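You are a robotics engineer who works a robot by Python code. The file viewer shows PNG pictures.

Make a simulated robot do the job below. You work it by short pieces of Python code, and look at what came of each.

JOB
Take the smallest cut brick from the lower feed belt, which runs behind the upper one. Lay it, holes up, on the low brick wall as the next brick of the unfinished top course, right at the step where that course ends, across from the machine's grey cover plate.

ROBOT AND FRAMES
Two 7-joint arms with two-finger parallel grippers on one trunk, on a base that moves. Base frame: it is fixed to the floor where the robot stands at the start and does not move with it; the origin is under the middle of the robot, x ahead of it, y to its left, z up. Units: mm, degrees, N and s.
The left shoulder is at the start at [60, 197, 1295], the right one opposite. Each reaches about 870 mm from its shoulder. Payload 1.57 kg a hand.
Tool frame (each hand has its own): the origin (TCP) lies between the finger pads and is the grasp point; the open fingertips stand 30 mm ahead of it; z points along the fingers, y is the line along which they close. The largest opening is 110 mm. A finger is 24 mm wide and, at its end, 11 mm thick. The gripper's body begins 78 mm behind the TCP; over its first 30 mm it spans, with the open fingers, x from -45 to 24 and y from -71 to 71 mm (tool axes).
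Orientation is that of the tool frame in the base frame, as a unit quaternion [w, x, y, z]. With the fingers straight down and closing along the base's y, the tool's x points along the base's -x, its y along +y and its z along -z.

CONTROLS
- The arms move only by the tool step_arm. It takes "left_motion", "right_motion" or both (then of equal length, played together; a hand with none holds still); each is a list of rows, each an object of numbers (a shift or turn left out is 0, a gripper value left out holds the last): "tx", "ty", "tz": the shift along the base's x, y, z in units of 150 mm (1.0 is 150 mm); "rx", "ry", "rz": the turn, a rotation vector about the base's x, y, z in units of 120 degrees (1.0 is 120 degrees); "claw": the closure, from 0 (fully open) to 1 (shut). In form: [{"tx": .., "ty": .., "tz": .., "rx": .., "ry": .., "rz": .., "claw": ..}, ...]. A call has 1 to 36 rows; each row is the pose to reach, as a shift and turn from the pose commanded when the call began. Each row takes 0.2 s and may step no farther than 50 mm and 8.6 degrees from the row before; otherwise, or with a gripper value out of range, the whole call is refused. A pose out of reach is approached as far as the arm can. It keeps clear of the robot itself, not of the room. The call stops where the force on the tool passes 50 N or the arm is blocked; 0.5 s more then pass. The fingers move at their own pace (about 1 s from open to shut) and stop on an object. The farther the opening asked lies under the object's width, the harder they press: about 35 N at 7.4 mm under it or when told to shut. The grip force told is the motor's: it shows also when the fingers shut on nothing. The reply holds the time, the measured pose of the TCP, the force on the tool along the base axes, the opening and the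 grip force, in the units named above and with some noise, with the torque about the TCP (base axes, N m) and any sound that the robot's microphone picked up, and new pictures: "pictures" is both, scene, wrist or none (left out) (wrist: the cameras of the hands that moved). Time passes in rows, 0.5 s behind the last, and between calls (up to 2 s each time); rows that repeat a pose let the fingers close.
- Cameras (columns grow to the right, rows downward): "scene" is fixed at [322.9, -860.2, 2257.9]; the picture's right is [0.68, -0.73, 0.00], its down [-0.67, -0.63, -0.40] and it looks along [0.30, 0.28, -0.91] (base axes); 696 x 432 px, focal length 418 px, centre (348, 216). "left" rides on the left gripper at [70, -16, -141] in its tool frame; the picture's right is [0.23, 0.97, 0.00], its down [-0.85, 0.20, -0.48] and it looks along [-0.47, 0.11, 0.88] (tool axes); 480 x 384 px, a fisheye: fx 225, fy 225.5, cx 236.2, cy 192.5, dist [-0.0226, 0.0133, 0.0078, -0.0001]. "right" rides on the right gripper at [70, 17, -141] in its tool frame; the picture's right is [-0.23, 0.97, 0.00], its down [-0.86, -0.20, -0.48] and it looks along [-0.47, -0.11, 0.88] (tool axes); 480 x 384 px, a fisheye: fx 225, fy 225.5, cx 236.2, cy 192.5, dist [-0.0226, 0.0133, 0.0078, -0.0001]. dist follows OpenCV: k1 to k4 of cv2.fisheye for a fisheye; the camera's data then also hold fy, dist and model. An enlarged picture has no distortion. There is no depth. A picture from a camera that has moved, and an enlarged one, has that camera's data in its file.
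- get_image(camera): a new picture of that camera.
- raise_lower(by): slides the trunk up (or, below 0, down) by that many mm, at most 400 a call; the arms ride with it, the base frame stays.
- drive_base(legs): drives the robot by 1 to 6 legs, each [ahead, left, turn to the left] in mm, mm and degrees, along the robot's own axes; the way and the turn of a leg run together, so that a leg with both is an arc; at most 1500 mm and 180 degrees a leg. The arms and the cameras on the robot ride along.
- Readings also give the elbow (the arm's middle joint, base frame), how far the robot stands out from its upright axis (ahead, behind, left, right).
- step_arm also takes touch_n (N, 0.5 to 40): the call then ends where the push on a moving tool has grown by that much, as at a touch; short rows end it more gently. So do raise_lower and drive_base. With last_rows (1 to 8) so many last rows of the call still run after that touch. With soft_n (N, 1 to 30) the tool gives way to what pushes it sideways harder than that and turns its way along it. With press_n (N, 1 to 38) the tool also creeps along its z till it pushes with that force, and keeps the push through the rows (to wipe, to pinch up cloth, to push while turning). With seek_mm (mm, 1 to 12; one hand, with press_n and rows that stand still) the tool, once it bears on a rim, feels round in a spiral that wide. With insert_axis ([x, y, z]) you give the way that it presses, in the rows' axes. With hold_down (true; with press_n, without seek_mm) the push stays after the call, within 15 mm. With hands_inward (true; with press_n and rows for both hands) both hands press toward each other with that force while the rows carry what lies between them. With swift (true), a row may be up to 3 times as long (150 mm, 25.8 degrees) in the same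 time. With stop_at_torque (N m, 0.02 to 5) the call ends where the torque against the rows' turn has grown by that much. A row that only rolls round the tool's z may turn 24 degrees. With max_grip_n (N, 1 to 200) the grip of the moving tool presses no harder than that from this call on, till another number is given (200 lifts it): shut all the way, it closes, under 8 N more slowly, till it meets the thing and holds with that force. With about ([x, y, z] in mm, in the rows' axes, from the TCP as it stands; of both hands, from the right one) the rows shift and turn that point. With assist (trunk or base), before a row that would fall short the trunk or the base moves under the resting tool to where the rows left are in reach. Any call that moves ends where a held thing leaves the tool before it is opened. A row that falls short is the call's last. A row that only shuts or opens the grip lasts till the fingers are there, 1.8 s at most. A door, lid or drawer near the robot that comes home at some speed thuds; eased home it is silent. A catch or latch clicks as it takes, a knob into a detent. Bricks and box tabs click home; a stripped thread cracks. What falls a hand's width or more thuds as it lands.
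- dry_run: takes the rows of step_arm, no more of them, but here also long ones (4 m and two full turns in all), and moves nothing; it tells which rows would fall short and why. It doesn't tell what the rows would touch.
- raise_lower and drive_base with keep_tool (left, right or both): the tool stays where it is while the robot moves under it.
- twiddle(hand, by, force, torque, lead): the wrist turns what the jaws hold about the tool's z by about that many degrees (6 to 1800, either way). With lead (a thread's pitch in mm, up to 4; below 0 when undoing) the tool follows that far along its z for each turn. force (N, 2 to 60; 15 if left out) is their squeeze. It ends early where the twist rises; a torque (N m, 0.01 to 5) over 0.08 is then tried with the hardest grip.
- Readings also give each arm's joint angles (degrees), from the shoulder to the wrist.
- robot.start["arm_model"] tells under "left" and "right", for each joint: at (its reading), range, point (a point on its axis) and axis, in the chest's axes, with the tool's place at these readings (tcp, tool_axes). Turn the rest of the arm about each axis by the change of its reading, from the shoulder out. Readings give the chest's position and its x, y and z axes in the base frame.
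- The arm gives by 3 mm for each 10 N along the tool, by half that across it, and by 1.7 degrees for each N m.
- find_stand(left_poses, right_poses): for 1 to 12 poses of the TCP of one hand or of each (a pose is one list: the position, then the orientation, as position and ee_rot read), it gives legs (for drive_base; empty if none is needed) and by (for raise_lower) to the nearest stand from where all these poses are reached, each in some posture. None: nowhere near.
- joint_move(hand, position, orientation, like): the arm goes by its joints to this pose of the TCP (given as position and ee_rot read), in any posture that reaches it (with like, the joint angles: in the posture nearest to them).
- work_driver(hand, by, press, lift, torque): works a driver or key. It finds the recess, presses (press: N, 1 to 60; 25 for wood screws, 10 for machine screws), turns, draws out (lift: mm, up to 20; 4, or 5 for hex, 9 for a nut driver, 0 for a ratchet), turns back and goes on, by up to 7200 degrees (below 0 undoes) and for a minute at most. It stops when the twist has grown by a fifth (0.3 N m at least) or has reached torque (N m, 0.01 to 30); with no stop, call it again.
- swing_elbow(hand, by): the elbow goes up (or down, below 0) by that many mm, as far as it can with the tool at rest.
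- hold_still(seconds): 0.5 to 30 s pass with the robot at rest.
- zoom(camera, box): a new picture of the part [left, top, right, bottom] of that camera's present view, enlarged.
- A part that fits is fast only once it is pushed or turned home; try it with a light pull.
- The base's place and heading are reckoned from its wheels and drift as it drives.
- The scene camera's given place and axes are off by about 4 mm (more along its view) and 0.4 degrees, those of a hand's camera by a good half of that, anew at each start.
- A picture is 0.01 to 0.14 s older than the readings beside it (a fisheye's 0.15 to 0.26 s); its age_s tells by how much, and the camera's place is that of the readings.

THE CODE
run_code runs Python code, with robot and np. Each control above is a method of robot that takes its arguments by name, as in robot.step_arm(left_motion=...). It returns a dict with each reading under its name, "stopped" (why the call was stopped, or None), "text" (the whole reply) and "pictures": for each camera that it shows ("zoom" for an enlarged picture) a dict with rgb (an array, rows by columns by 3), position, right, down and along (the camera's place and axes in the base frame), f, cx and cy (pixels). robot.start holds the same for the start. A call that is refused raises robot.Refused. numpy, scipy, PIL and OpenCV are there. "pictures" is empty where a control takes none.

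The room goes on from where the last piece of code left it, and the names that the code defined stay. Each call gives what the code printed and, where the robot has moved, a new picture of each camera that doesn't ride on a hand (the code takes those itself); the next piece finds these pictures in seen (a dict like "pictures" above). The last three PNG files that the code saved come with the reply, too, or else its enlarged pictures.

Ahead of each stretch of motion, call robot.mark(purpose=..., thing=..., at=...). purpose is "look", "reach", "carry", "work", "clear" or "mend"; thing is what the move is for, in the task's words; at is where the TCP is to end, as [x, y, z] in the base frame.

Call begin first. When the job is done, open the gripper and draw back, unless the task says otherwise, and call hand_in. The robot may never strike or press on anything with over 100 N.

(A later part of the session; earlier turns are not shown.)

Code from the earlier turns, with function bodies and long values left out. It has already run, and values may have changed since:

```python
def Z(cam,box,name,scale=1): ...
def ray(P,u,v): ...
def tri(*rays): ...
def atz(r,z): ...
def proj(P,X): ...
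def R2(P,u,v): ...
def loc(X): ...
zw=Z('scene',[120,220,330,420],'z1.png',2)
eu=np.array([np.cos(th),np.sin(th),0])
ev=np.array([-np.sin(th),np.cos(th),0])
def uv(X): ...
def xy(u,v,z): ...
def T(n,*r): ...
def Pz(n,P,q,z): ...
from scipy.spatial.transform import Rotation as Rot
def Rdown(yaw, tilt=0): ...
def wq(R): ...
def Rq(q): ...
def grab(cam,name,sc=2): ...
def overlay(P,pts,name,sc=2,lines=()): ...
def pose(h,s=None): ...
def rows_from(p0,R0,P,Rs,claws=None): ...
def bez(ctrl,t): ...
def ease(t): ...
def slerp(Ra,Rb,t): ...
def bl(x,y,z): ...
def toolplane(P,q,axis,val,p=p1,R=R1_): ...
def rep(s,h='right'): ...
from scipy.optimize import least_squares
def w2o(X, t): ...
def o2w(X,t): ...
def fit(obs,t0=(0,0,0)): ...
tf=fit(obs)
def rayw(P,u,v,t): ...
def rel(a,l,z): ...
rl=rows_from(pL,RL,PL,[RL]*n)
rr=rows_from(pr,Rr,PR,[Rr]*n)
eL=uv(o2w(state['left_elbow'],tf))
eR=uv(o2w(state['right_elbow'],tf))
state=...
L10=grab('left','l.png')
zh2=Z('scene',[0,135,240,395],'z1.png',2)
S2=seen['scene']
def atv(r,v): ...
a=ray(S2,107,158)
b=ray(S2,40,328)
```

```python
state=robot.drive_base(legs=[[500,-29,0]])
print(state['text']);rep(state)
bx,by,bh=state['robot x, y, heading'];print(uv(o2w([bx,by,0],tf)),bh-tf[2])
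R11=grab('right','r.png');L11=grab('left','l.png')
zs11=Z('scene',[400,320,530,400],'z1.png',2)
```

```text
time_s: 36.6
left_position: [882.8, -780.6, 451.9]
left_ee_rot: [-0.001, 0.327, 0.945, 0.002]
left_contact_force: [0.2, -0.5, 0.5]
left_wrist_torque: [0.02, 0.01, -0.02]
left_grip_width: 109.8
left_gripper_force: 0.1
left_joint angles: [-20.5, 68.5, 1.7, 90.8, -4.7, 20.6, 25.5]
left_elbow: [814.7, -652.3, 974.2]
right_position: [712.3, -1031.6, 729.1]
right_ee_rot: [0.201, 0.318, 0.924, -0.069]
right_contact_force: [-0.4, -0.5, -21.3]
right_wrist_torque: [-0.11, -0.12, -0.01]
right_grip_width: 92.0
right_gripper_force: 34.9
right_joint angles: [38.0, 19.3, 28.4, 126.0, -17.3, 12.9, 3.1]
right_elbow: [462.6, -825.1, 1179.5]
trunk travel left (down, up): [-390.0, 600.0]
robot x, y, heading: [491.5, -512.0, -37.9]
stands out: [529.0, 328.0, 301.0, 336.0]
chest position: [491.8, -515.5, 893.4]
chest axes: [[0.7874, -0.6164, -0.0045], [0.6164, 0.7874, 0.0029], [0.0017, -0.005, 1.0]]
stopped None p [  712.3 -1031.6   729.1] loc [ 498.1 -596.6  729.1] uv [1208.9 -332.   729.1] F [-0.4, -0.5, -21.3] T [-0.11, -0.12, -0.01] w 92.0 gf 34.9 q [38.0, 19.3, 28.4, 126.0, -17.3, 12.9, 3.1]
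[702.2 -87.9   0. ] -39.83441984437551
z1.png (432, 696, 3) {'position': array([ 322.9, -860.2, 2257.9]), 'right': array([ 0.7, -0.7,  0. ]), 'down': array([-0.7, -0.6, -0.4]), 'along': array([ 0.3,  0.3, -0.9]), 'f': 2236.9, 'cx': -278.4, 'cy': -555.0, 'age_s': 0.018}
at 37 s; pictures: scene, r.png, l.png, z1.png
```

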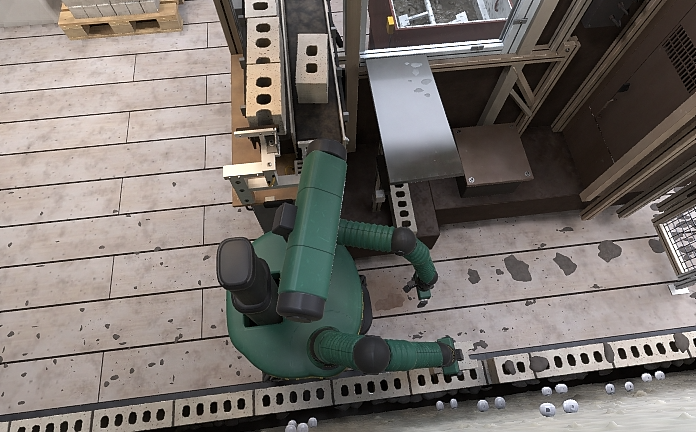

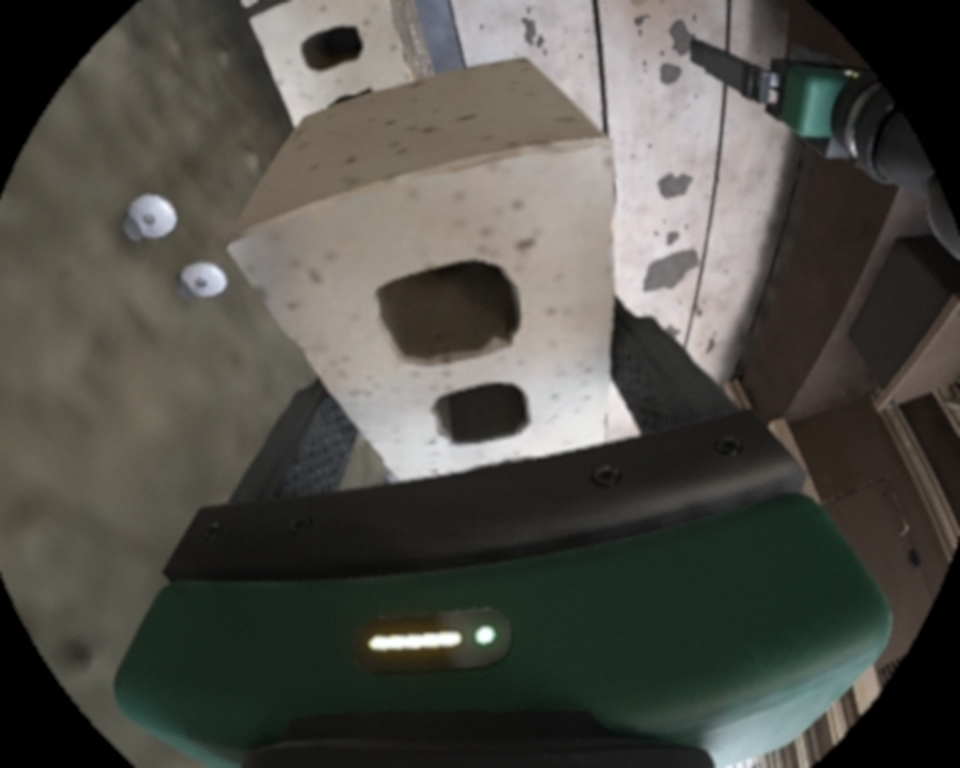

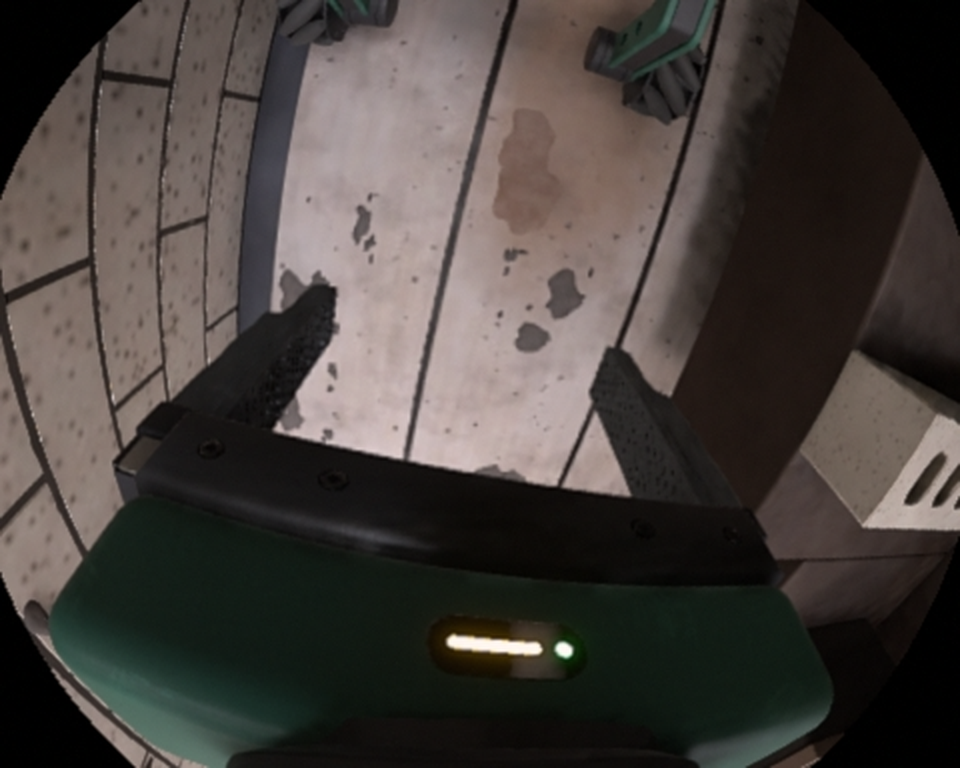

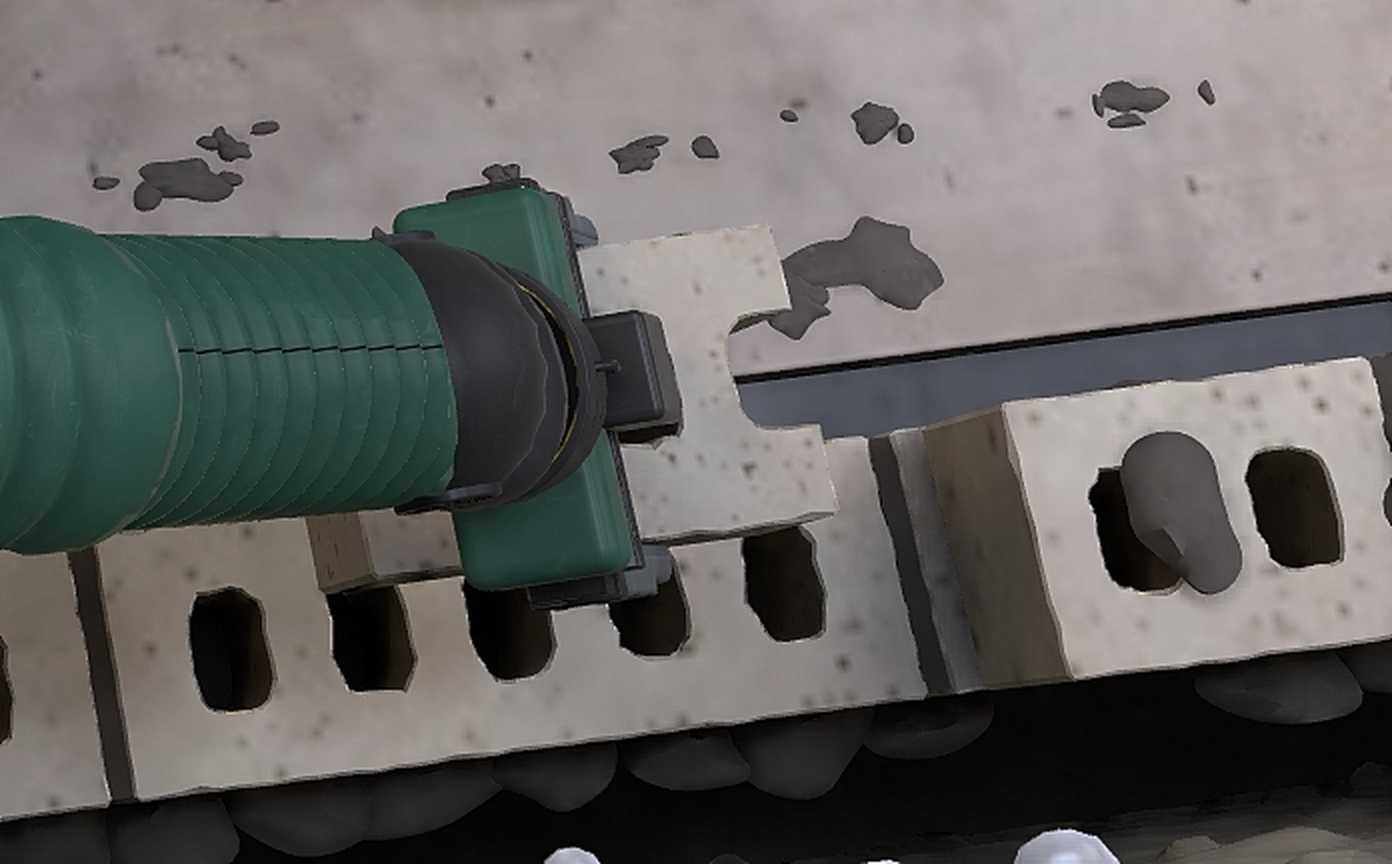

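```python
pr,Rr=pose('right')
# brick frame: x along length (away from robot), y left, z up; origin top centre
Lb,Wb,Hb=151,89.5,90.5
model=[(-Lb/2,-Wb/2,0),(-Lb/2,Wb/2,0),(-Lb/2,-Wb/2,-Hb),(-Lb/2,Wb/2,-Hb)]
px=[(227,242),(612,142),(304,116),(525,58)]
def f(x):
    Rb=Rot.from_euler('zyx',x[3:],degrees=True)
    Rb=Rot.from_euler('ZYX',x[3:],degrees=True)
    res=[proj(R11,x[:3]+Rb.apply(m))*2-q for m,q in zip(model,px)]
    for q,s in [((398,479),-1),((606,440),1)]:
        o,d=R2(R11,*q);o=Rb.inv().apply(o-x[:3]);d=Rb.inv().apply(d);h=o-d*o[2]/d[2];res.append([(h[1]-s*Wb/2)*2.3])
    return np.concatenate(res)
s=least_squares(f,[*(pr+[0,0,14]),-38,0,0]);print(s.x,s.fun)
Hd=Rot.from_euler('z',s.x[3],degrees=True);print('top centre rel TCP',Hd.inv().apply(s.x[:3]-pr))
print('tool vs nominal',(Rr*Rdown(-38,25).inv()).as_rotvec(degrees=True))
zt_=s.x[2]
C=[uv(atz(R2(zs11,*q),zt_)) for q in [(769,226),(836,512),(376,578)]];print(C, np.linalg.norm(C[0]-C[1]),np.linalg.norm(C[1]-C[2]),np.degrees(np.arctan2(C[1][1]-C[2][1],C[1][0]-C[2][0])),np.degrees(np.arctan2(C[1][0]-C[0][0],C[0][1]-C[1][1])))
print('step top',[uv(atz(R2(zs11,*q),611)) for q in [(1003,404),(1070,679)]])
print('step foot',[uv(atz(R2(zs11,*q),516)) for q in [(923,429),(980,688)]])
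print('low',[uv(atz(R2(zs11,*q),513)) for q in [(868,438),(927,696),(97,549),(136,801)]])
j=atz(R2(zs11,136,801),513);h1=atz(R2(zs11,231,650),513)
print('hand cam: joint corner',uv(atz(rayw(R11,250,17,tf),513)),uv(j),'hole',uv(atz(rayw(R11,332,48,tf),513)),uv(h1),'edges',[uv(atz(rayw(R11,*q,tf),513)) for q in [(294,125),(391,3),(409,78)]])
print('tcp world',uv(o2w(pr,tf)),'brick',uv(o2w(s.x[:3],tf)),s.x[3]-tf[2])
```

```text
[  708.2 -1027.5   742.7   -38.2    -0.3    -0.4] [-0.4  0.4  0.4 -1.2 -1.   1.9  2.2  0.3 -1.   2. ]
top centre rel TCP [-5.8  0.6 13.6]
tool vs nominal [0.3 0.4 0. ]
[array([1254. , -312. ,  742.7]), array([1254.3, -400.8,  742.7]), array([1104.5, -402.7,  742.7])] 88.82158691364755 149.79116848880597 0.7229073903077655 0.1423730270569475
step top [array([1360.5, -368.5,  611. ]), array([1360. , -458.6,  611. ])]
step foot [array([1361.1, -368.8,  516. ]), array([1359.2, -458.1,  516. ])]
low [array([1341.1, -369.3,  513. ]), array([1340.4, -458.4,  513. ]), array([1051.1, -373.3,  513. ]), array([1049.9, -458.7,  513. ])]
hand cam: joint corner [1063.  -458.9  513. ] [1049.9 -458.7  513. ] hole [1106.3 -415.5  513. ] [1093.3 -413.1  513. ] edges [array([1150.5, -460.9,  513. ]), array([1088.8, -370.2,  513. ]), array([1144.2, -373.2,  513. ])]
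tcp world [1196.5 -360.7  729.1] brick [1190.8 -360.1  742.7] -40.09934594965206
at 37 s; pictures: none, as the robot has not moved
```

```python
Ro=Rot.from_euler('z',tf[2],degrees=True)
def dv(du,dv_,dz): return Ro.apply(xy(du,dv_,dz))
p0,Ra=pose('right')
tg=p0+dv(96,-56.3,-121)
robot.mark(purpose='carry',thing='smallest cut brick, to the step of the top course',at=[float(x) for x in p0+dv(100,-56.3,-139)])
n=11
P=[bez([p0,p0+dv(60,-45,-10),tg+[0,0,60],tg],ease((i+1)/n)) for i in range(n)]
rows=rows_from(p0,Ra,P,[Ra]*n)
dr=robot.dry_run(right_motion=rows)['text'];print(dr)
if 'every row' in dr:
    state=robot.step_arm(right_motion=rows);rep(state)
    print(Ro.inv().apply(pose('right')[0]-tg)@np.array([eu,ev,[0,0,1]]).T,(pose('right')[1]*Ra.inv()).as_rotvec(degrees=True))
    R12=grab('right','r.png')
    zs12=Z('scene',[410,338,526,410],'z1.png',2)
```

```text
every row is in reach
stopped None p [  754.  -1135.3   609.9] loc [ 602.2 -637.2  609.9] uv [1307.5 -384.6  609.9] F [-0.1, 0.1, -21.7] T [-0.11, -0.13, 0.02] w 92.0 gf 34.5 q [29.1, 48.8, 16.0, 100.5, -23.4, 8.9, 1.4]
[0.8 0.4 1.8] [0. 0. 0.]
z1.png (432, 696, 3) {'position': array([ 322.9, -860.2, 2257.9]), 'right': array([ 0.7, -0.7,  0. ]), 'down': array([-0.7, -0.6, -0.4]), 'along': array([ 0.3,  0.3, -0.9]), 'f': 2506.9, 'cx': -372.0, 'cy': -732.0, 'age_s': 0.043}
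at 40 s; pictures: scene, r.png, z1.png
```

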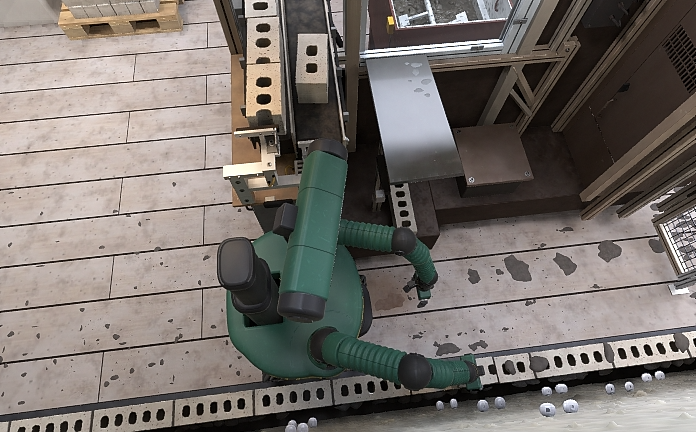

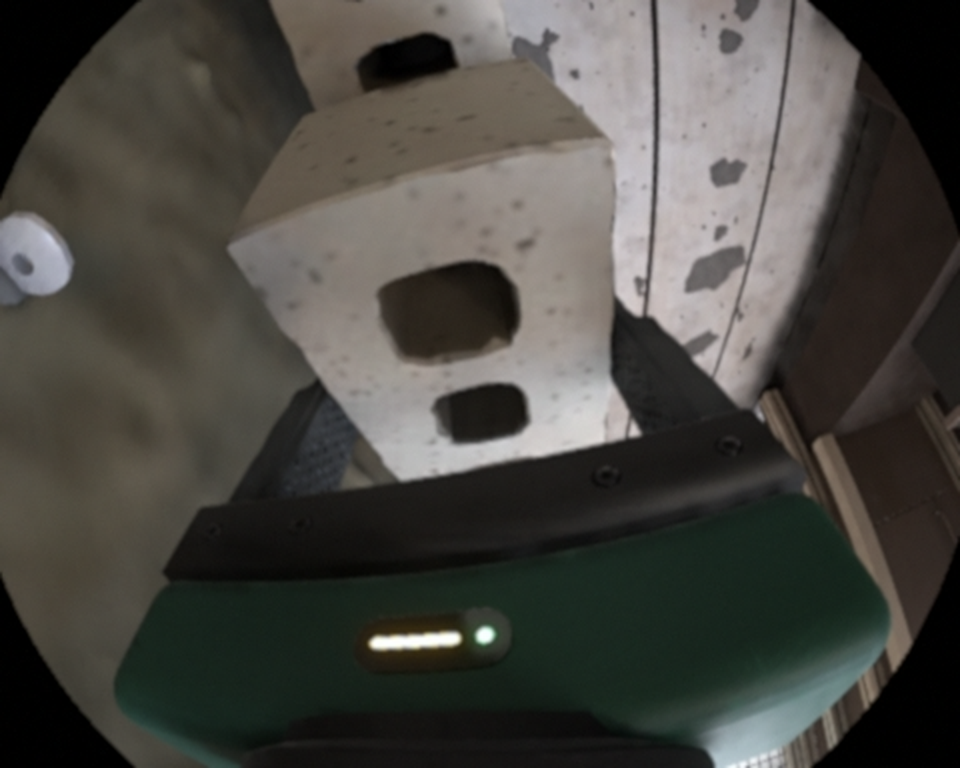

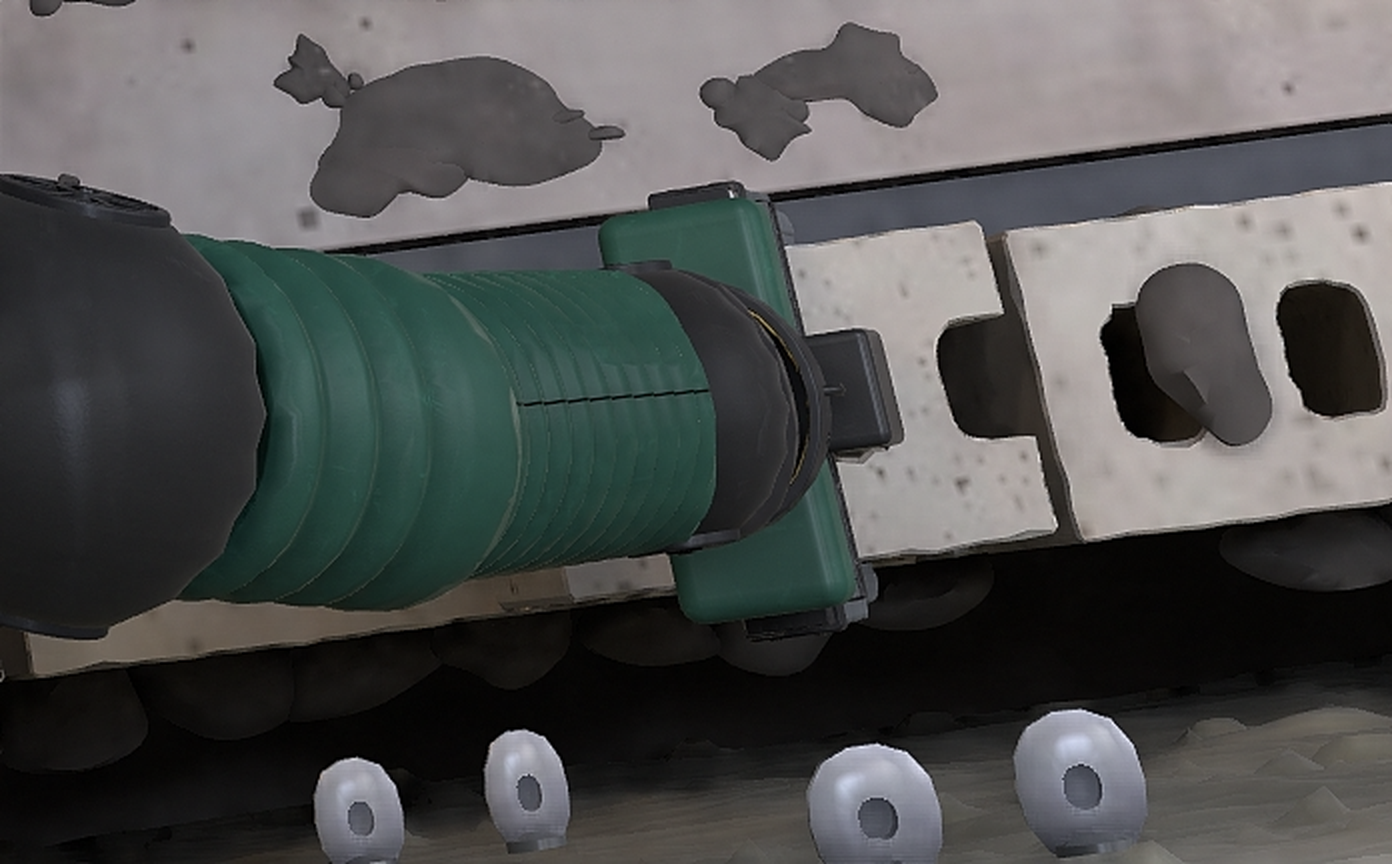

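```python
C=[uv(atz(R2(zs12,*q),623.5)) for q in [(978,221),(1057,528)]];Sx=[uv(atz(R2(zs12,*q),611)) for q in [(1005,231),(1081,540)]]
print(C,Sx)
gap=np.mean([Sx[i][0]-C[i][0] for i in (0,1)]);off=np.mean([Sx[i][1]-C[i][1] for i in (0,1)]);print(gap,off)
p0,Ra=pose('right')
du=float(np.clip(gap-6,0,7));off=float(np.clip(off,-4,0))
P=[p0+dv(du*a,off*a,z) for a,z in [(.5,-5),(.9,-10),(1,-14),(1,-17),(1,-19.5),(1,-22),(1,-24.5),(1,-27),(1,-29.5),(1,-32),(1,-34.5)]]
state=robot.step_arm(right_motion=rows_from(p0,Ra,P,[Ra]*len(P)),touch_n=18);rep(state)
R13=grab('right','r.png')
zs13=Z('scene',[410,338,526,410],'z1.png',2)
```

```text
[array([1349.1, -364.8,  623.5]), array([1350.1, -454.2,  623.5])] [array([1360.9, -368.1,  611. ]), array([1360.6, -458.4,  611. ])]
11.193294773883508 -3.734669397304259
stopped stopped in row 11 (right hand): the force on the tool changed by as much as was asked; the commanded pose now lies on the row's line, as far along as the tool got p [  754.  -1142.8   583. ] loc [ 607.7 -642.3  583. ] uv [1312.3 -390.3  583. ] F [0.0, -1.9, -19.1] T [0.0, -0.03, -0.05] w 92.0 gf 35.3 q [28.5, 53.4, 14.8, 97.3, -23.7, 7.5, 0.9]
z1.png (432, 696, 3) {'position': array([ 322.9, -860.2, 2257.9]), 'right': array([ 0.7, -0.7,  0. ]), 'down': array([-0.7, -0.6, -0.4]), 'along': array([ 0.3,  0.3, -0.9]), 'f': 2506.9, 'cx': -372.0, 'cy': -732.0, 'age_s': 0.049}
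at 43 s; pictures: scene, r.png, z1.png
```

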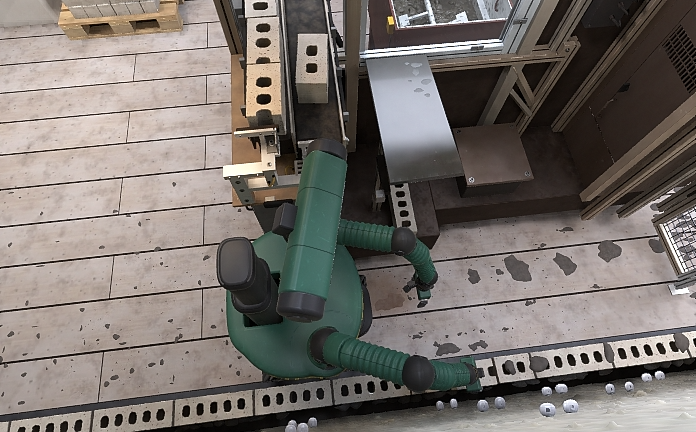

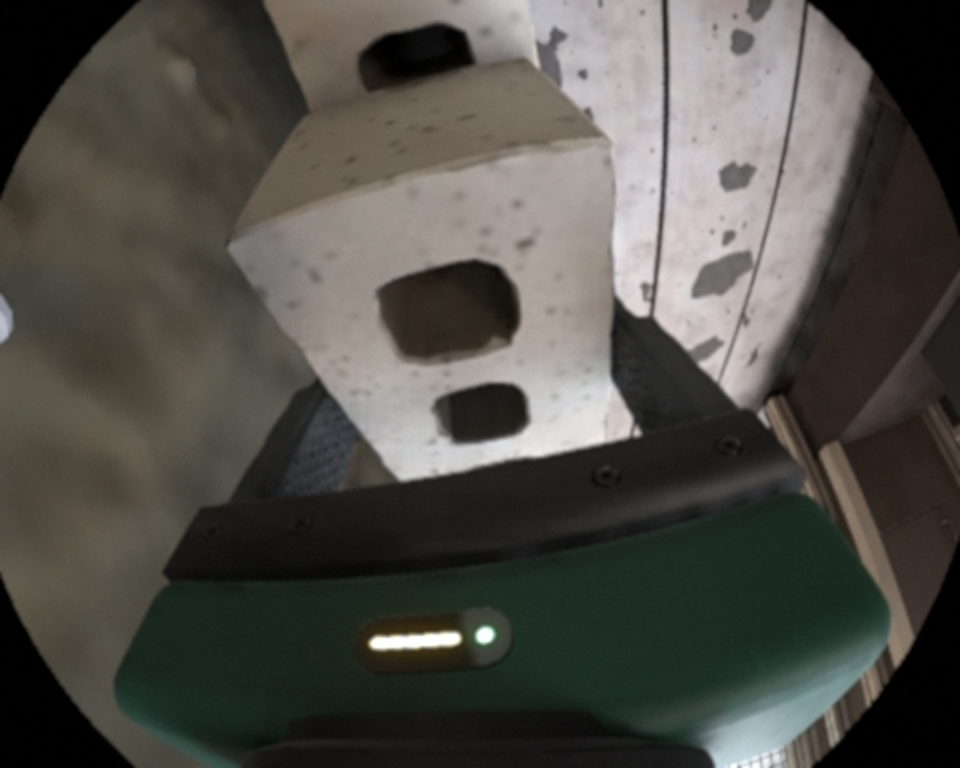

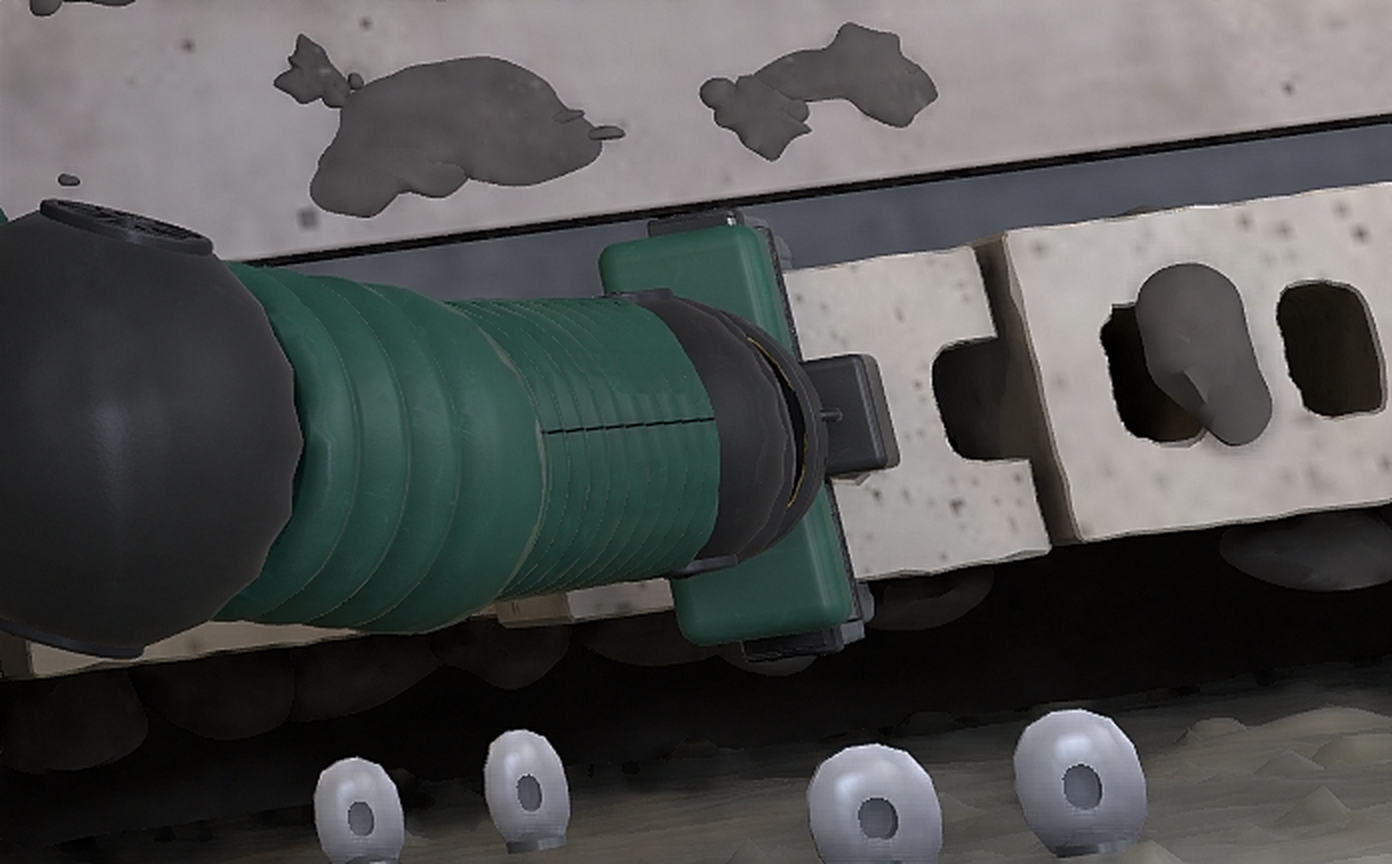

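```python
p0,Ra=pose('right')
P=[p0+dv(0,1.5,-1),p0+dv(0,1.5,-5.5)]
state=robot.step_arm(right_motion=rows_from(p0,Ra,P,[Ra]*2));rep(state)
if state['right_contact_force'][2]>-12:
    p0,Ra=pose('right')
    tg=p0+dv(-90,70,170)
    robot.mark(purpose='clear',thing='smallest cut brick',at=[float(x) for x in tg])
    n=10
    P=[p0]+[bez([p0,p0+dv(-20,0,80),p0+dv(-40,0,140),tg],ease((i+1)/n)) for i in range(n)]
    state=robot.step_arm(right_motion=rows_from(p0,Ra,P,[Ra]*len(P),[0.0]*len(P)));rep(state)
R14=grab('right','r.png')
zs14=Z('scene',[410,338,526,410],'z1.png',2)
zs15=Z('scene',[210,0,480,250],'z2.png',2)
```

```text
stopped None p [  756.1 -1141.4   583.3] loc [ 608.1 -639.8  583.3] uv [1313.  -387.9  583.3] F [-0.6, -3.5, -14.5] T [-0.12, -0.19, -0.07] w 91.5 gf 33.8 q [28.2, 53.6, 14.8, 97.2, -23.8, 7.6, 0.8]
z1.png (432, 696, 3) {'position': array([ 322.9, -860.2, 2257.9]), 'right': array([ 0.7, -0.7,  0. ]), 'down': array([-0.7, -0.6, -0.4]), 'along': array([ 0.3,  0.3, -0.9]), 'f': 2506.9, 'cx': -372.0, 'cy': -732.0, 'age_s': 0.022}
z2.png (432, 696, 3) {'position': array([ 322.9, -860.2, 2257.9]), 'right': array([ 0.7, -0.7,  0. ]), 'down': array([-0.7, -0.6, -0.4]), 'along': array([ 0.3,  0.3, -0.9]), 'f': 722.0, 'cx': 353.2, 'cy': 373.2, 'age_s': 0.022}
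at 44 s; pictures: scene, r.png, z1.png, z2.png
```

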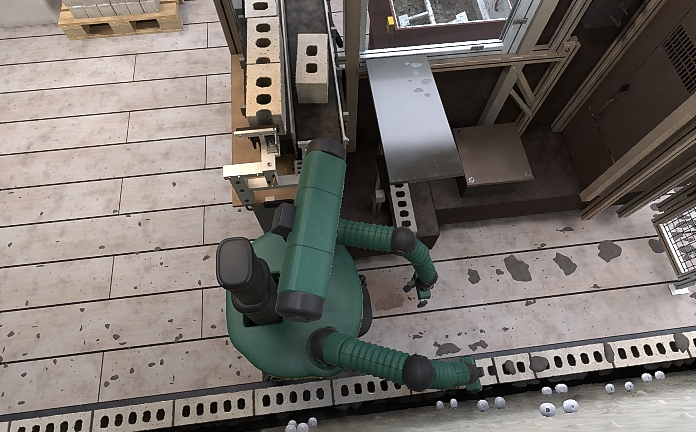

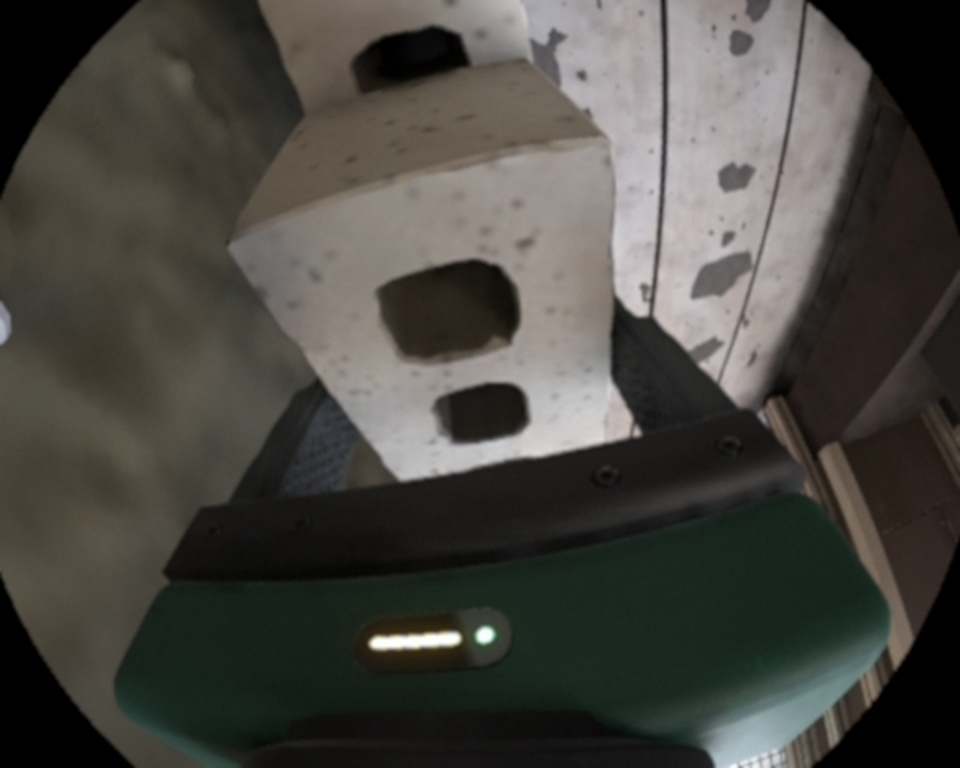

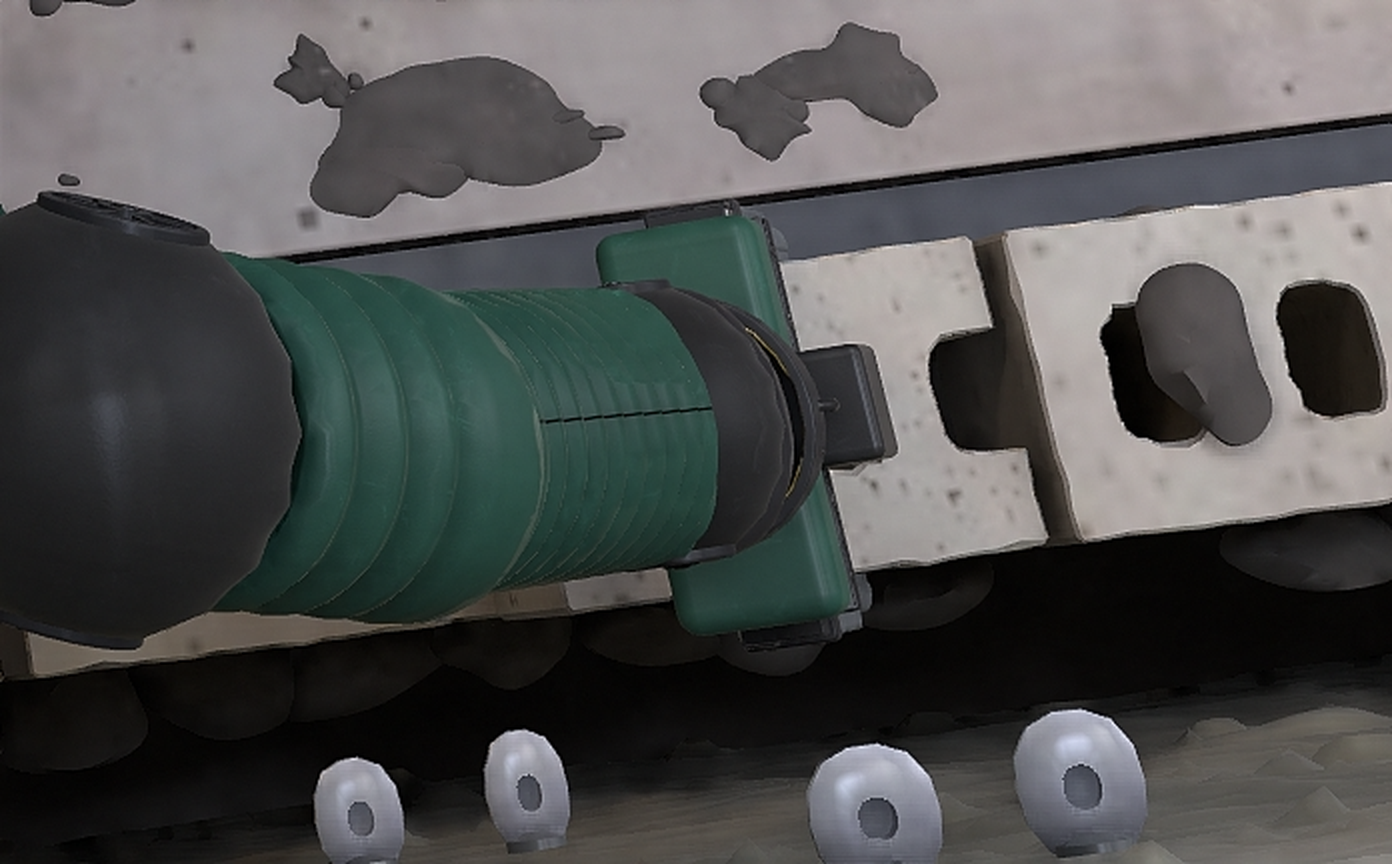

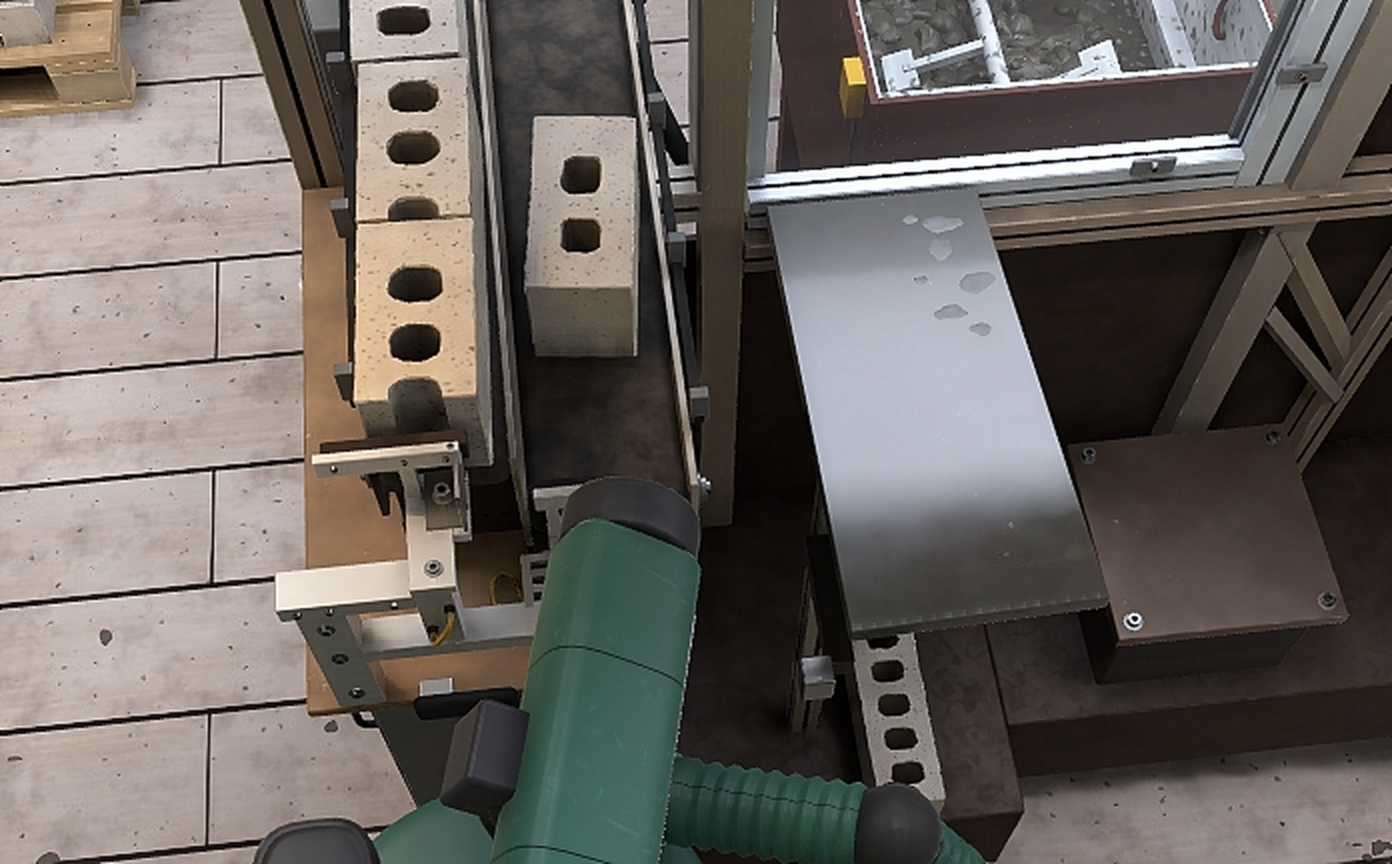

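```python
p0,Ra=pose('right')
tg=p0+dv(-90,70,170)
robot.mark(purpose='clear',thing='smallest cut brick',at=[float(x) for x in tg])
n=10
P=[p0]+[bez([p0,p0+dv(-15,0,70),p0+dv(-25,0,110),p0+dv(-45,0,150),tg],ease((i+1)/n)) for i in range(n)]
state=robot.step_arm(right_motion=rows_from(p0,Ra,P,[Ra]*len(P),[0.0]*len(P)));rep(state)
print(state['text'])
R14=grab('right','r.png')
zs14=Z('scene',[410,338,526,410],'z1.png',2)
```

```text
stopped None p [  727.8 -1031.3   745.8] loc [ 508.4 -585.1  745.8] uv [1220.5 -321.8  745.8] F [0.1, -0.1, -0.1] T [-0.02, 0.0, 0.0] w 110.0 gf 0.0 q [35.7, 18.7, 28.2, 122.8, -15.1, 16.6, 2.8]
time_s: 47.8
left_position: [881.8, -779.3, 452.4]
left_ee_rot: [0.0, 0.326, 0.945, 0.001]
left_contact_force: [-0.2, 0.1, 0.4]
left_wrist_torque: [0.01, -0.04, -0.01]
left_grip_width: 109.8
left_gripper_force: 0.1
left_joint angles: [-20.6, 68.7, 1.7, 90.5, -4.7, 20.8, 25.6]
left_elbow: [812.4, -650.9, 977.4]
right_position: [727.8, -1031.3, 745.8]
right_ee_rot: [0.203, 0.317, 0.924, -0.069]
right_contact_force: [0.1, -0.1, -0.1]
right_wrist_torque: [-0.02, 0.0, 0.0]
right_grip_width: 110.0
right_gripper_force: 0.0
right_joint angles: [35.7, 18.7, 28.2, 122.8, -15.1, 16.6, 2.8]
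right_elbow: [467.4, -822.6, 1180.0]
right joints allow a turn about the tool's z of: [230.0, -220.0]
trunk travel left (down, up): [-390.0, 600.0]
robot x, y, heading: [491.2, -511.7, -37.9]
stands out: [532.0, 328.0, 301.0, 334.0]
chest position: [492.2, -512.3, 893.6]
chest axes: [[0.7874, -0.6164, -0.0024], [0.6164, 0.7874, 0.001], [0.0013, -0.0023, 1.0]]
z1.png (432, 696, 3) {'position': array([ 322.9, -860.2, 2257.9]), 'right': array([ 0.7, -0.7,  0. ]), 'down': array([-0.7, -0.6, -0.4]), 'along': array([ 0.3,  0.3, -0.9]), 'f': 2506.9, 'cx': -372.0, 'cy': -732.0, 'age_s': 0.022}
at 48 s; pictures: scene, r.png, z1.png
```

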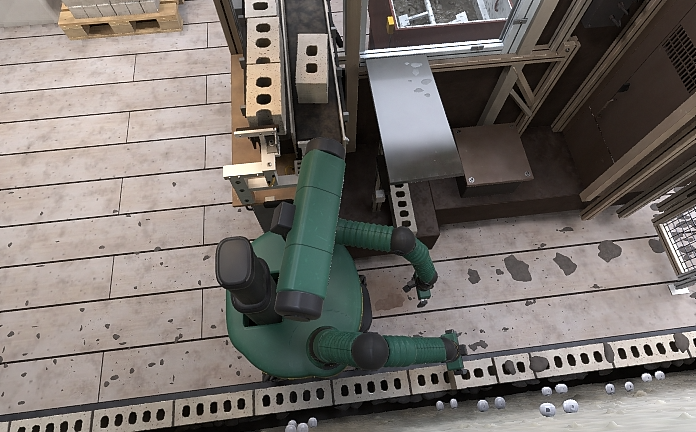

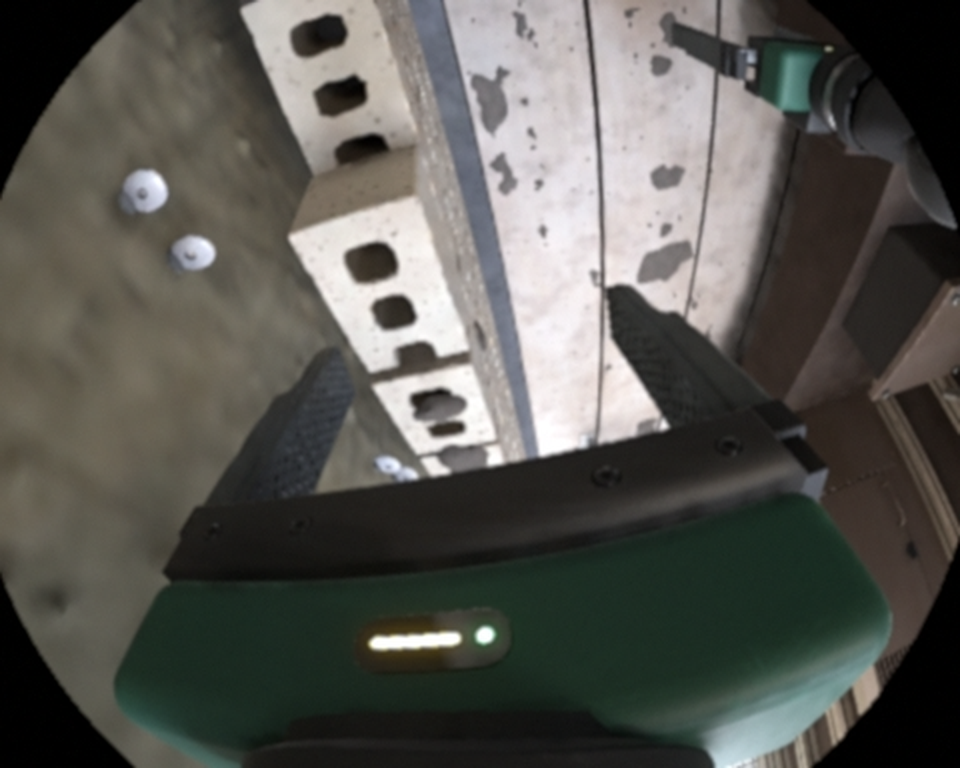

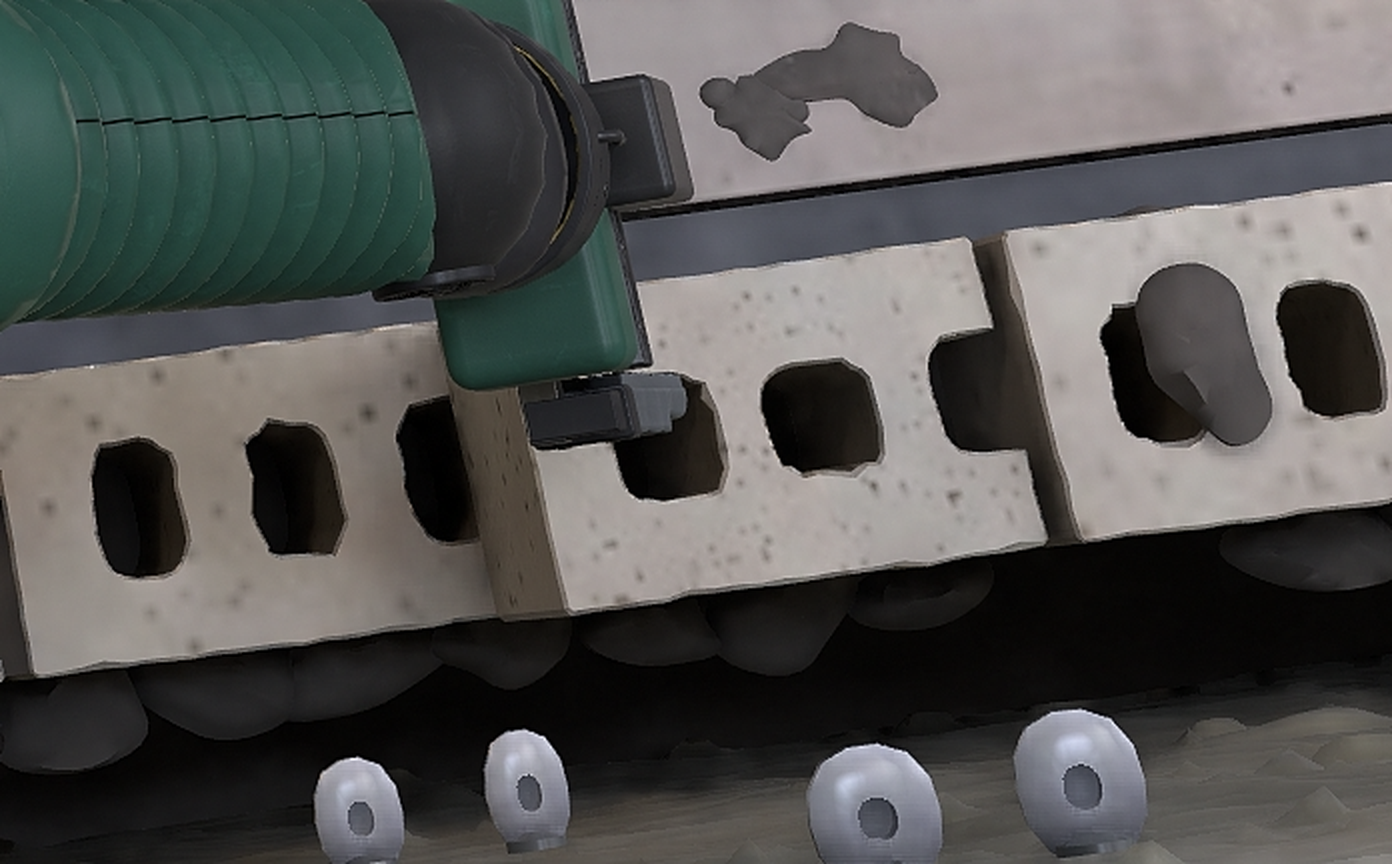

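Request:
hand_in()

```text
Handed in.
```

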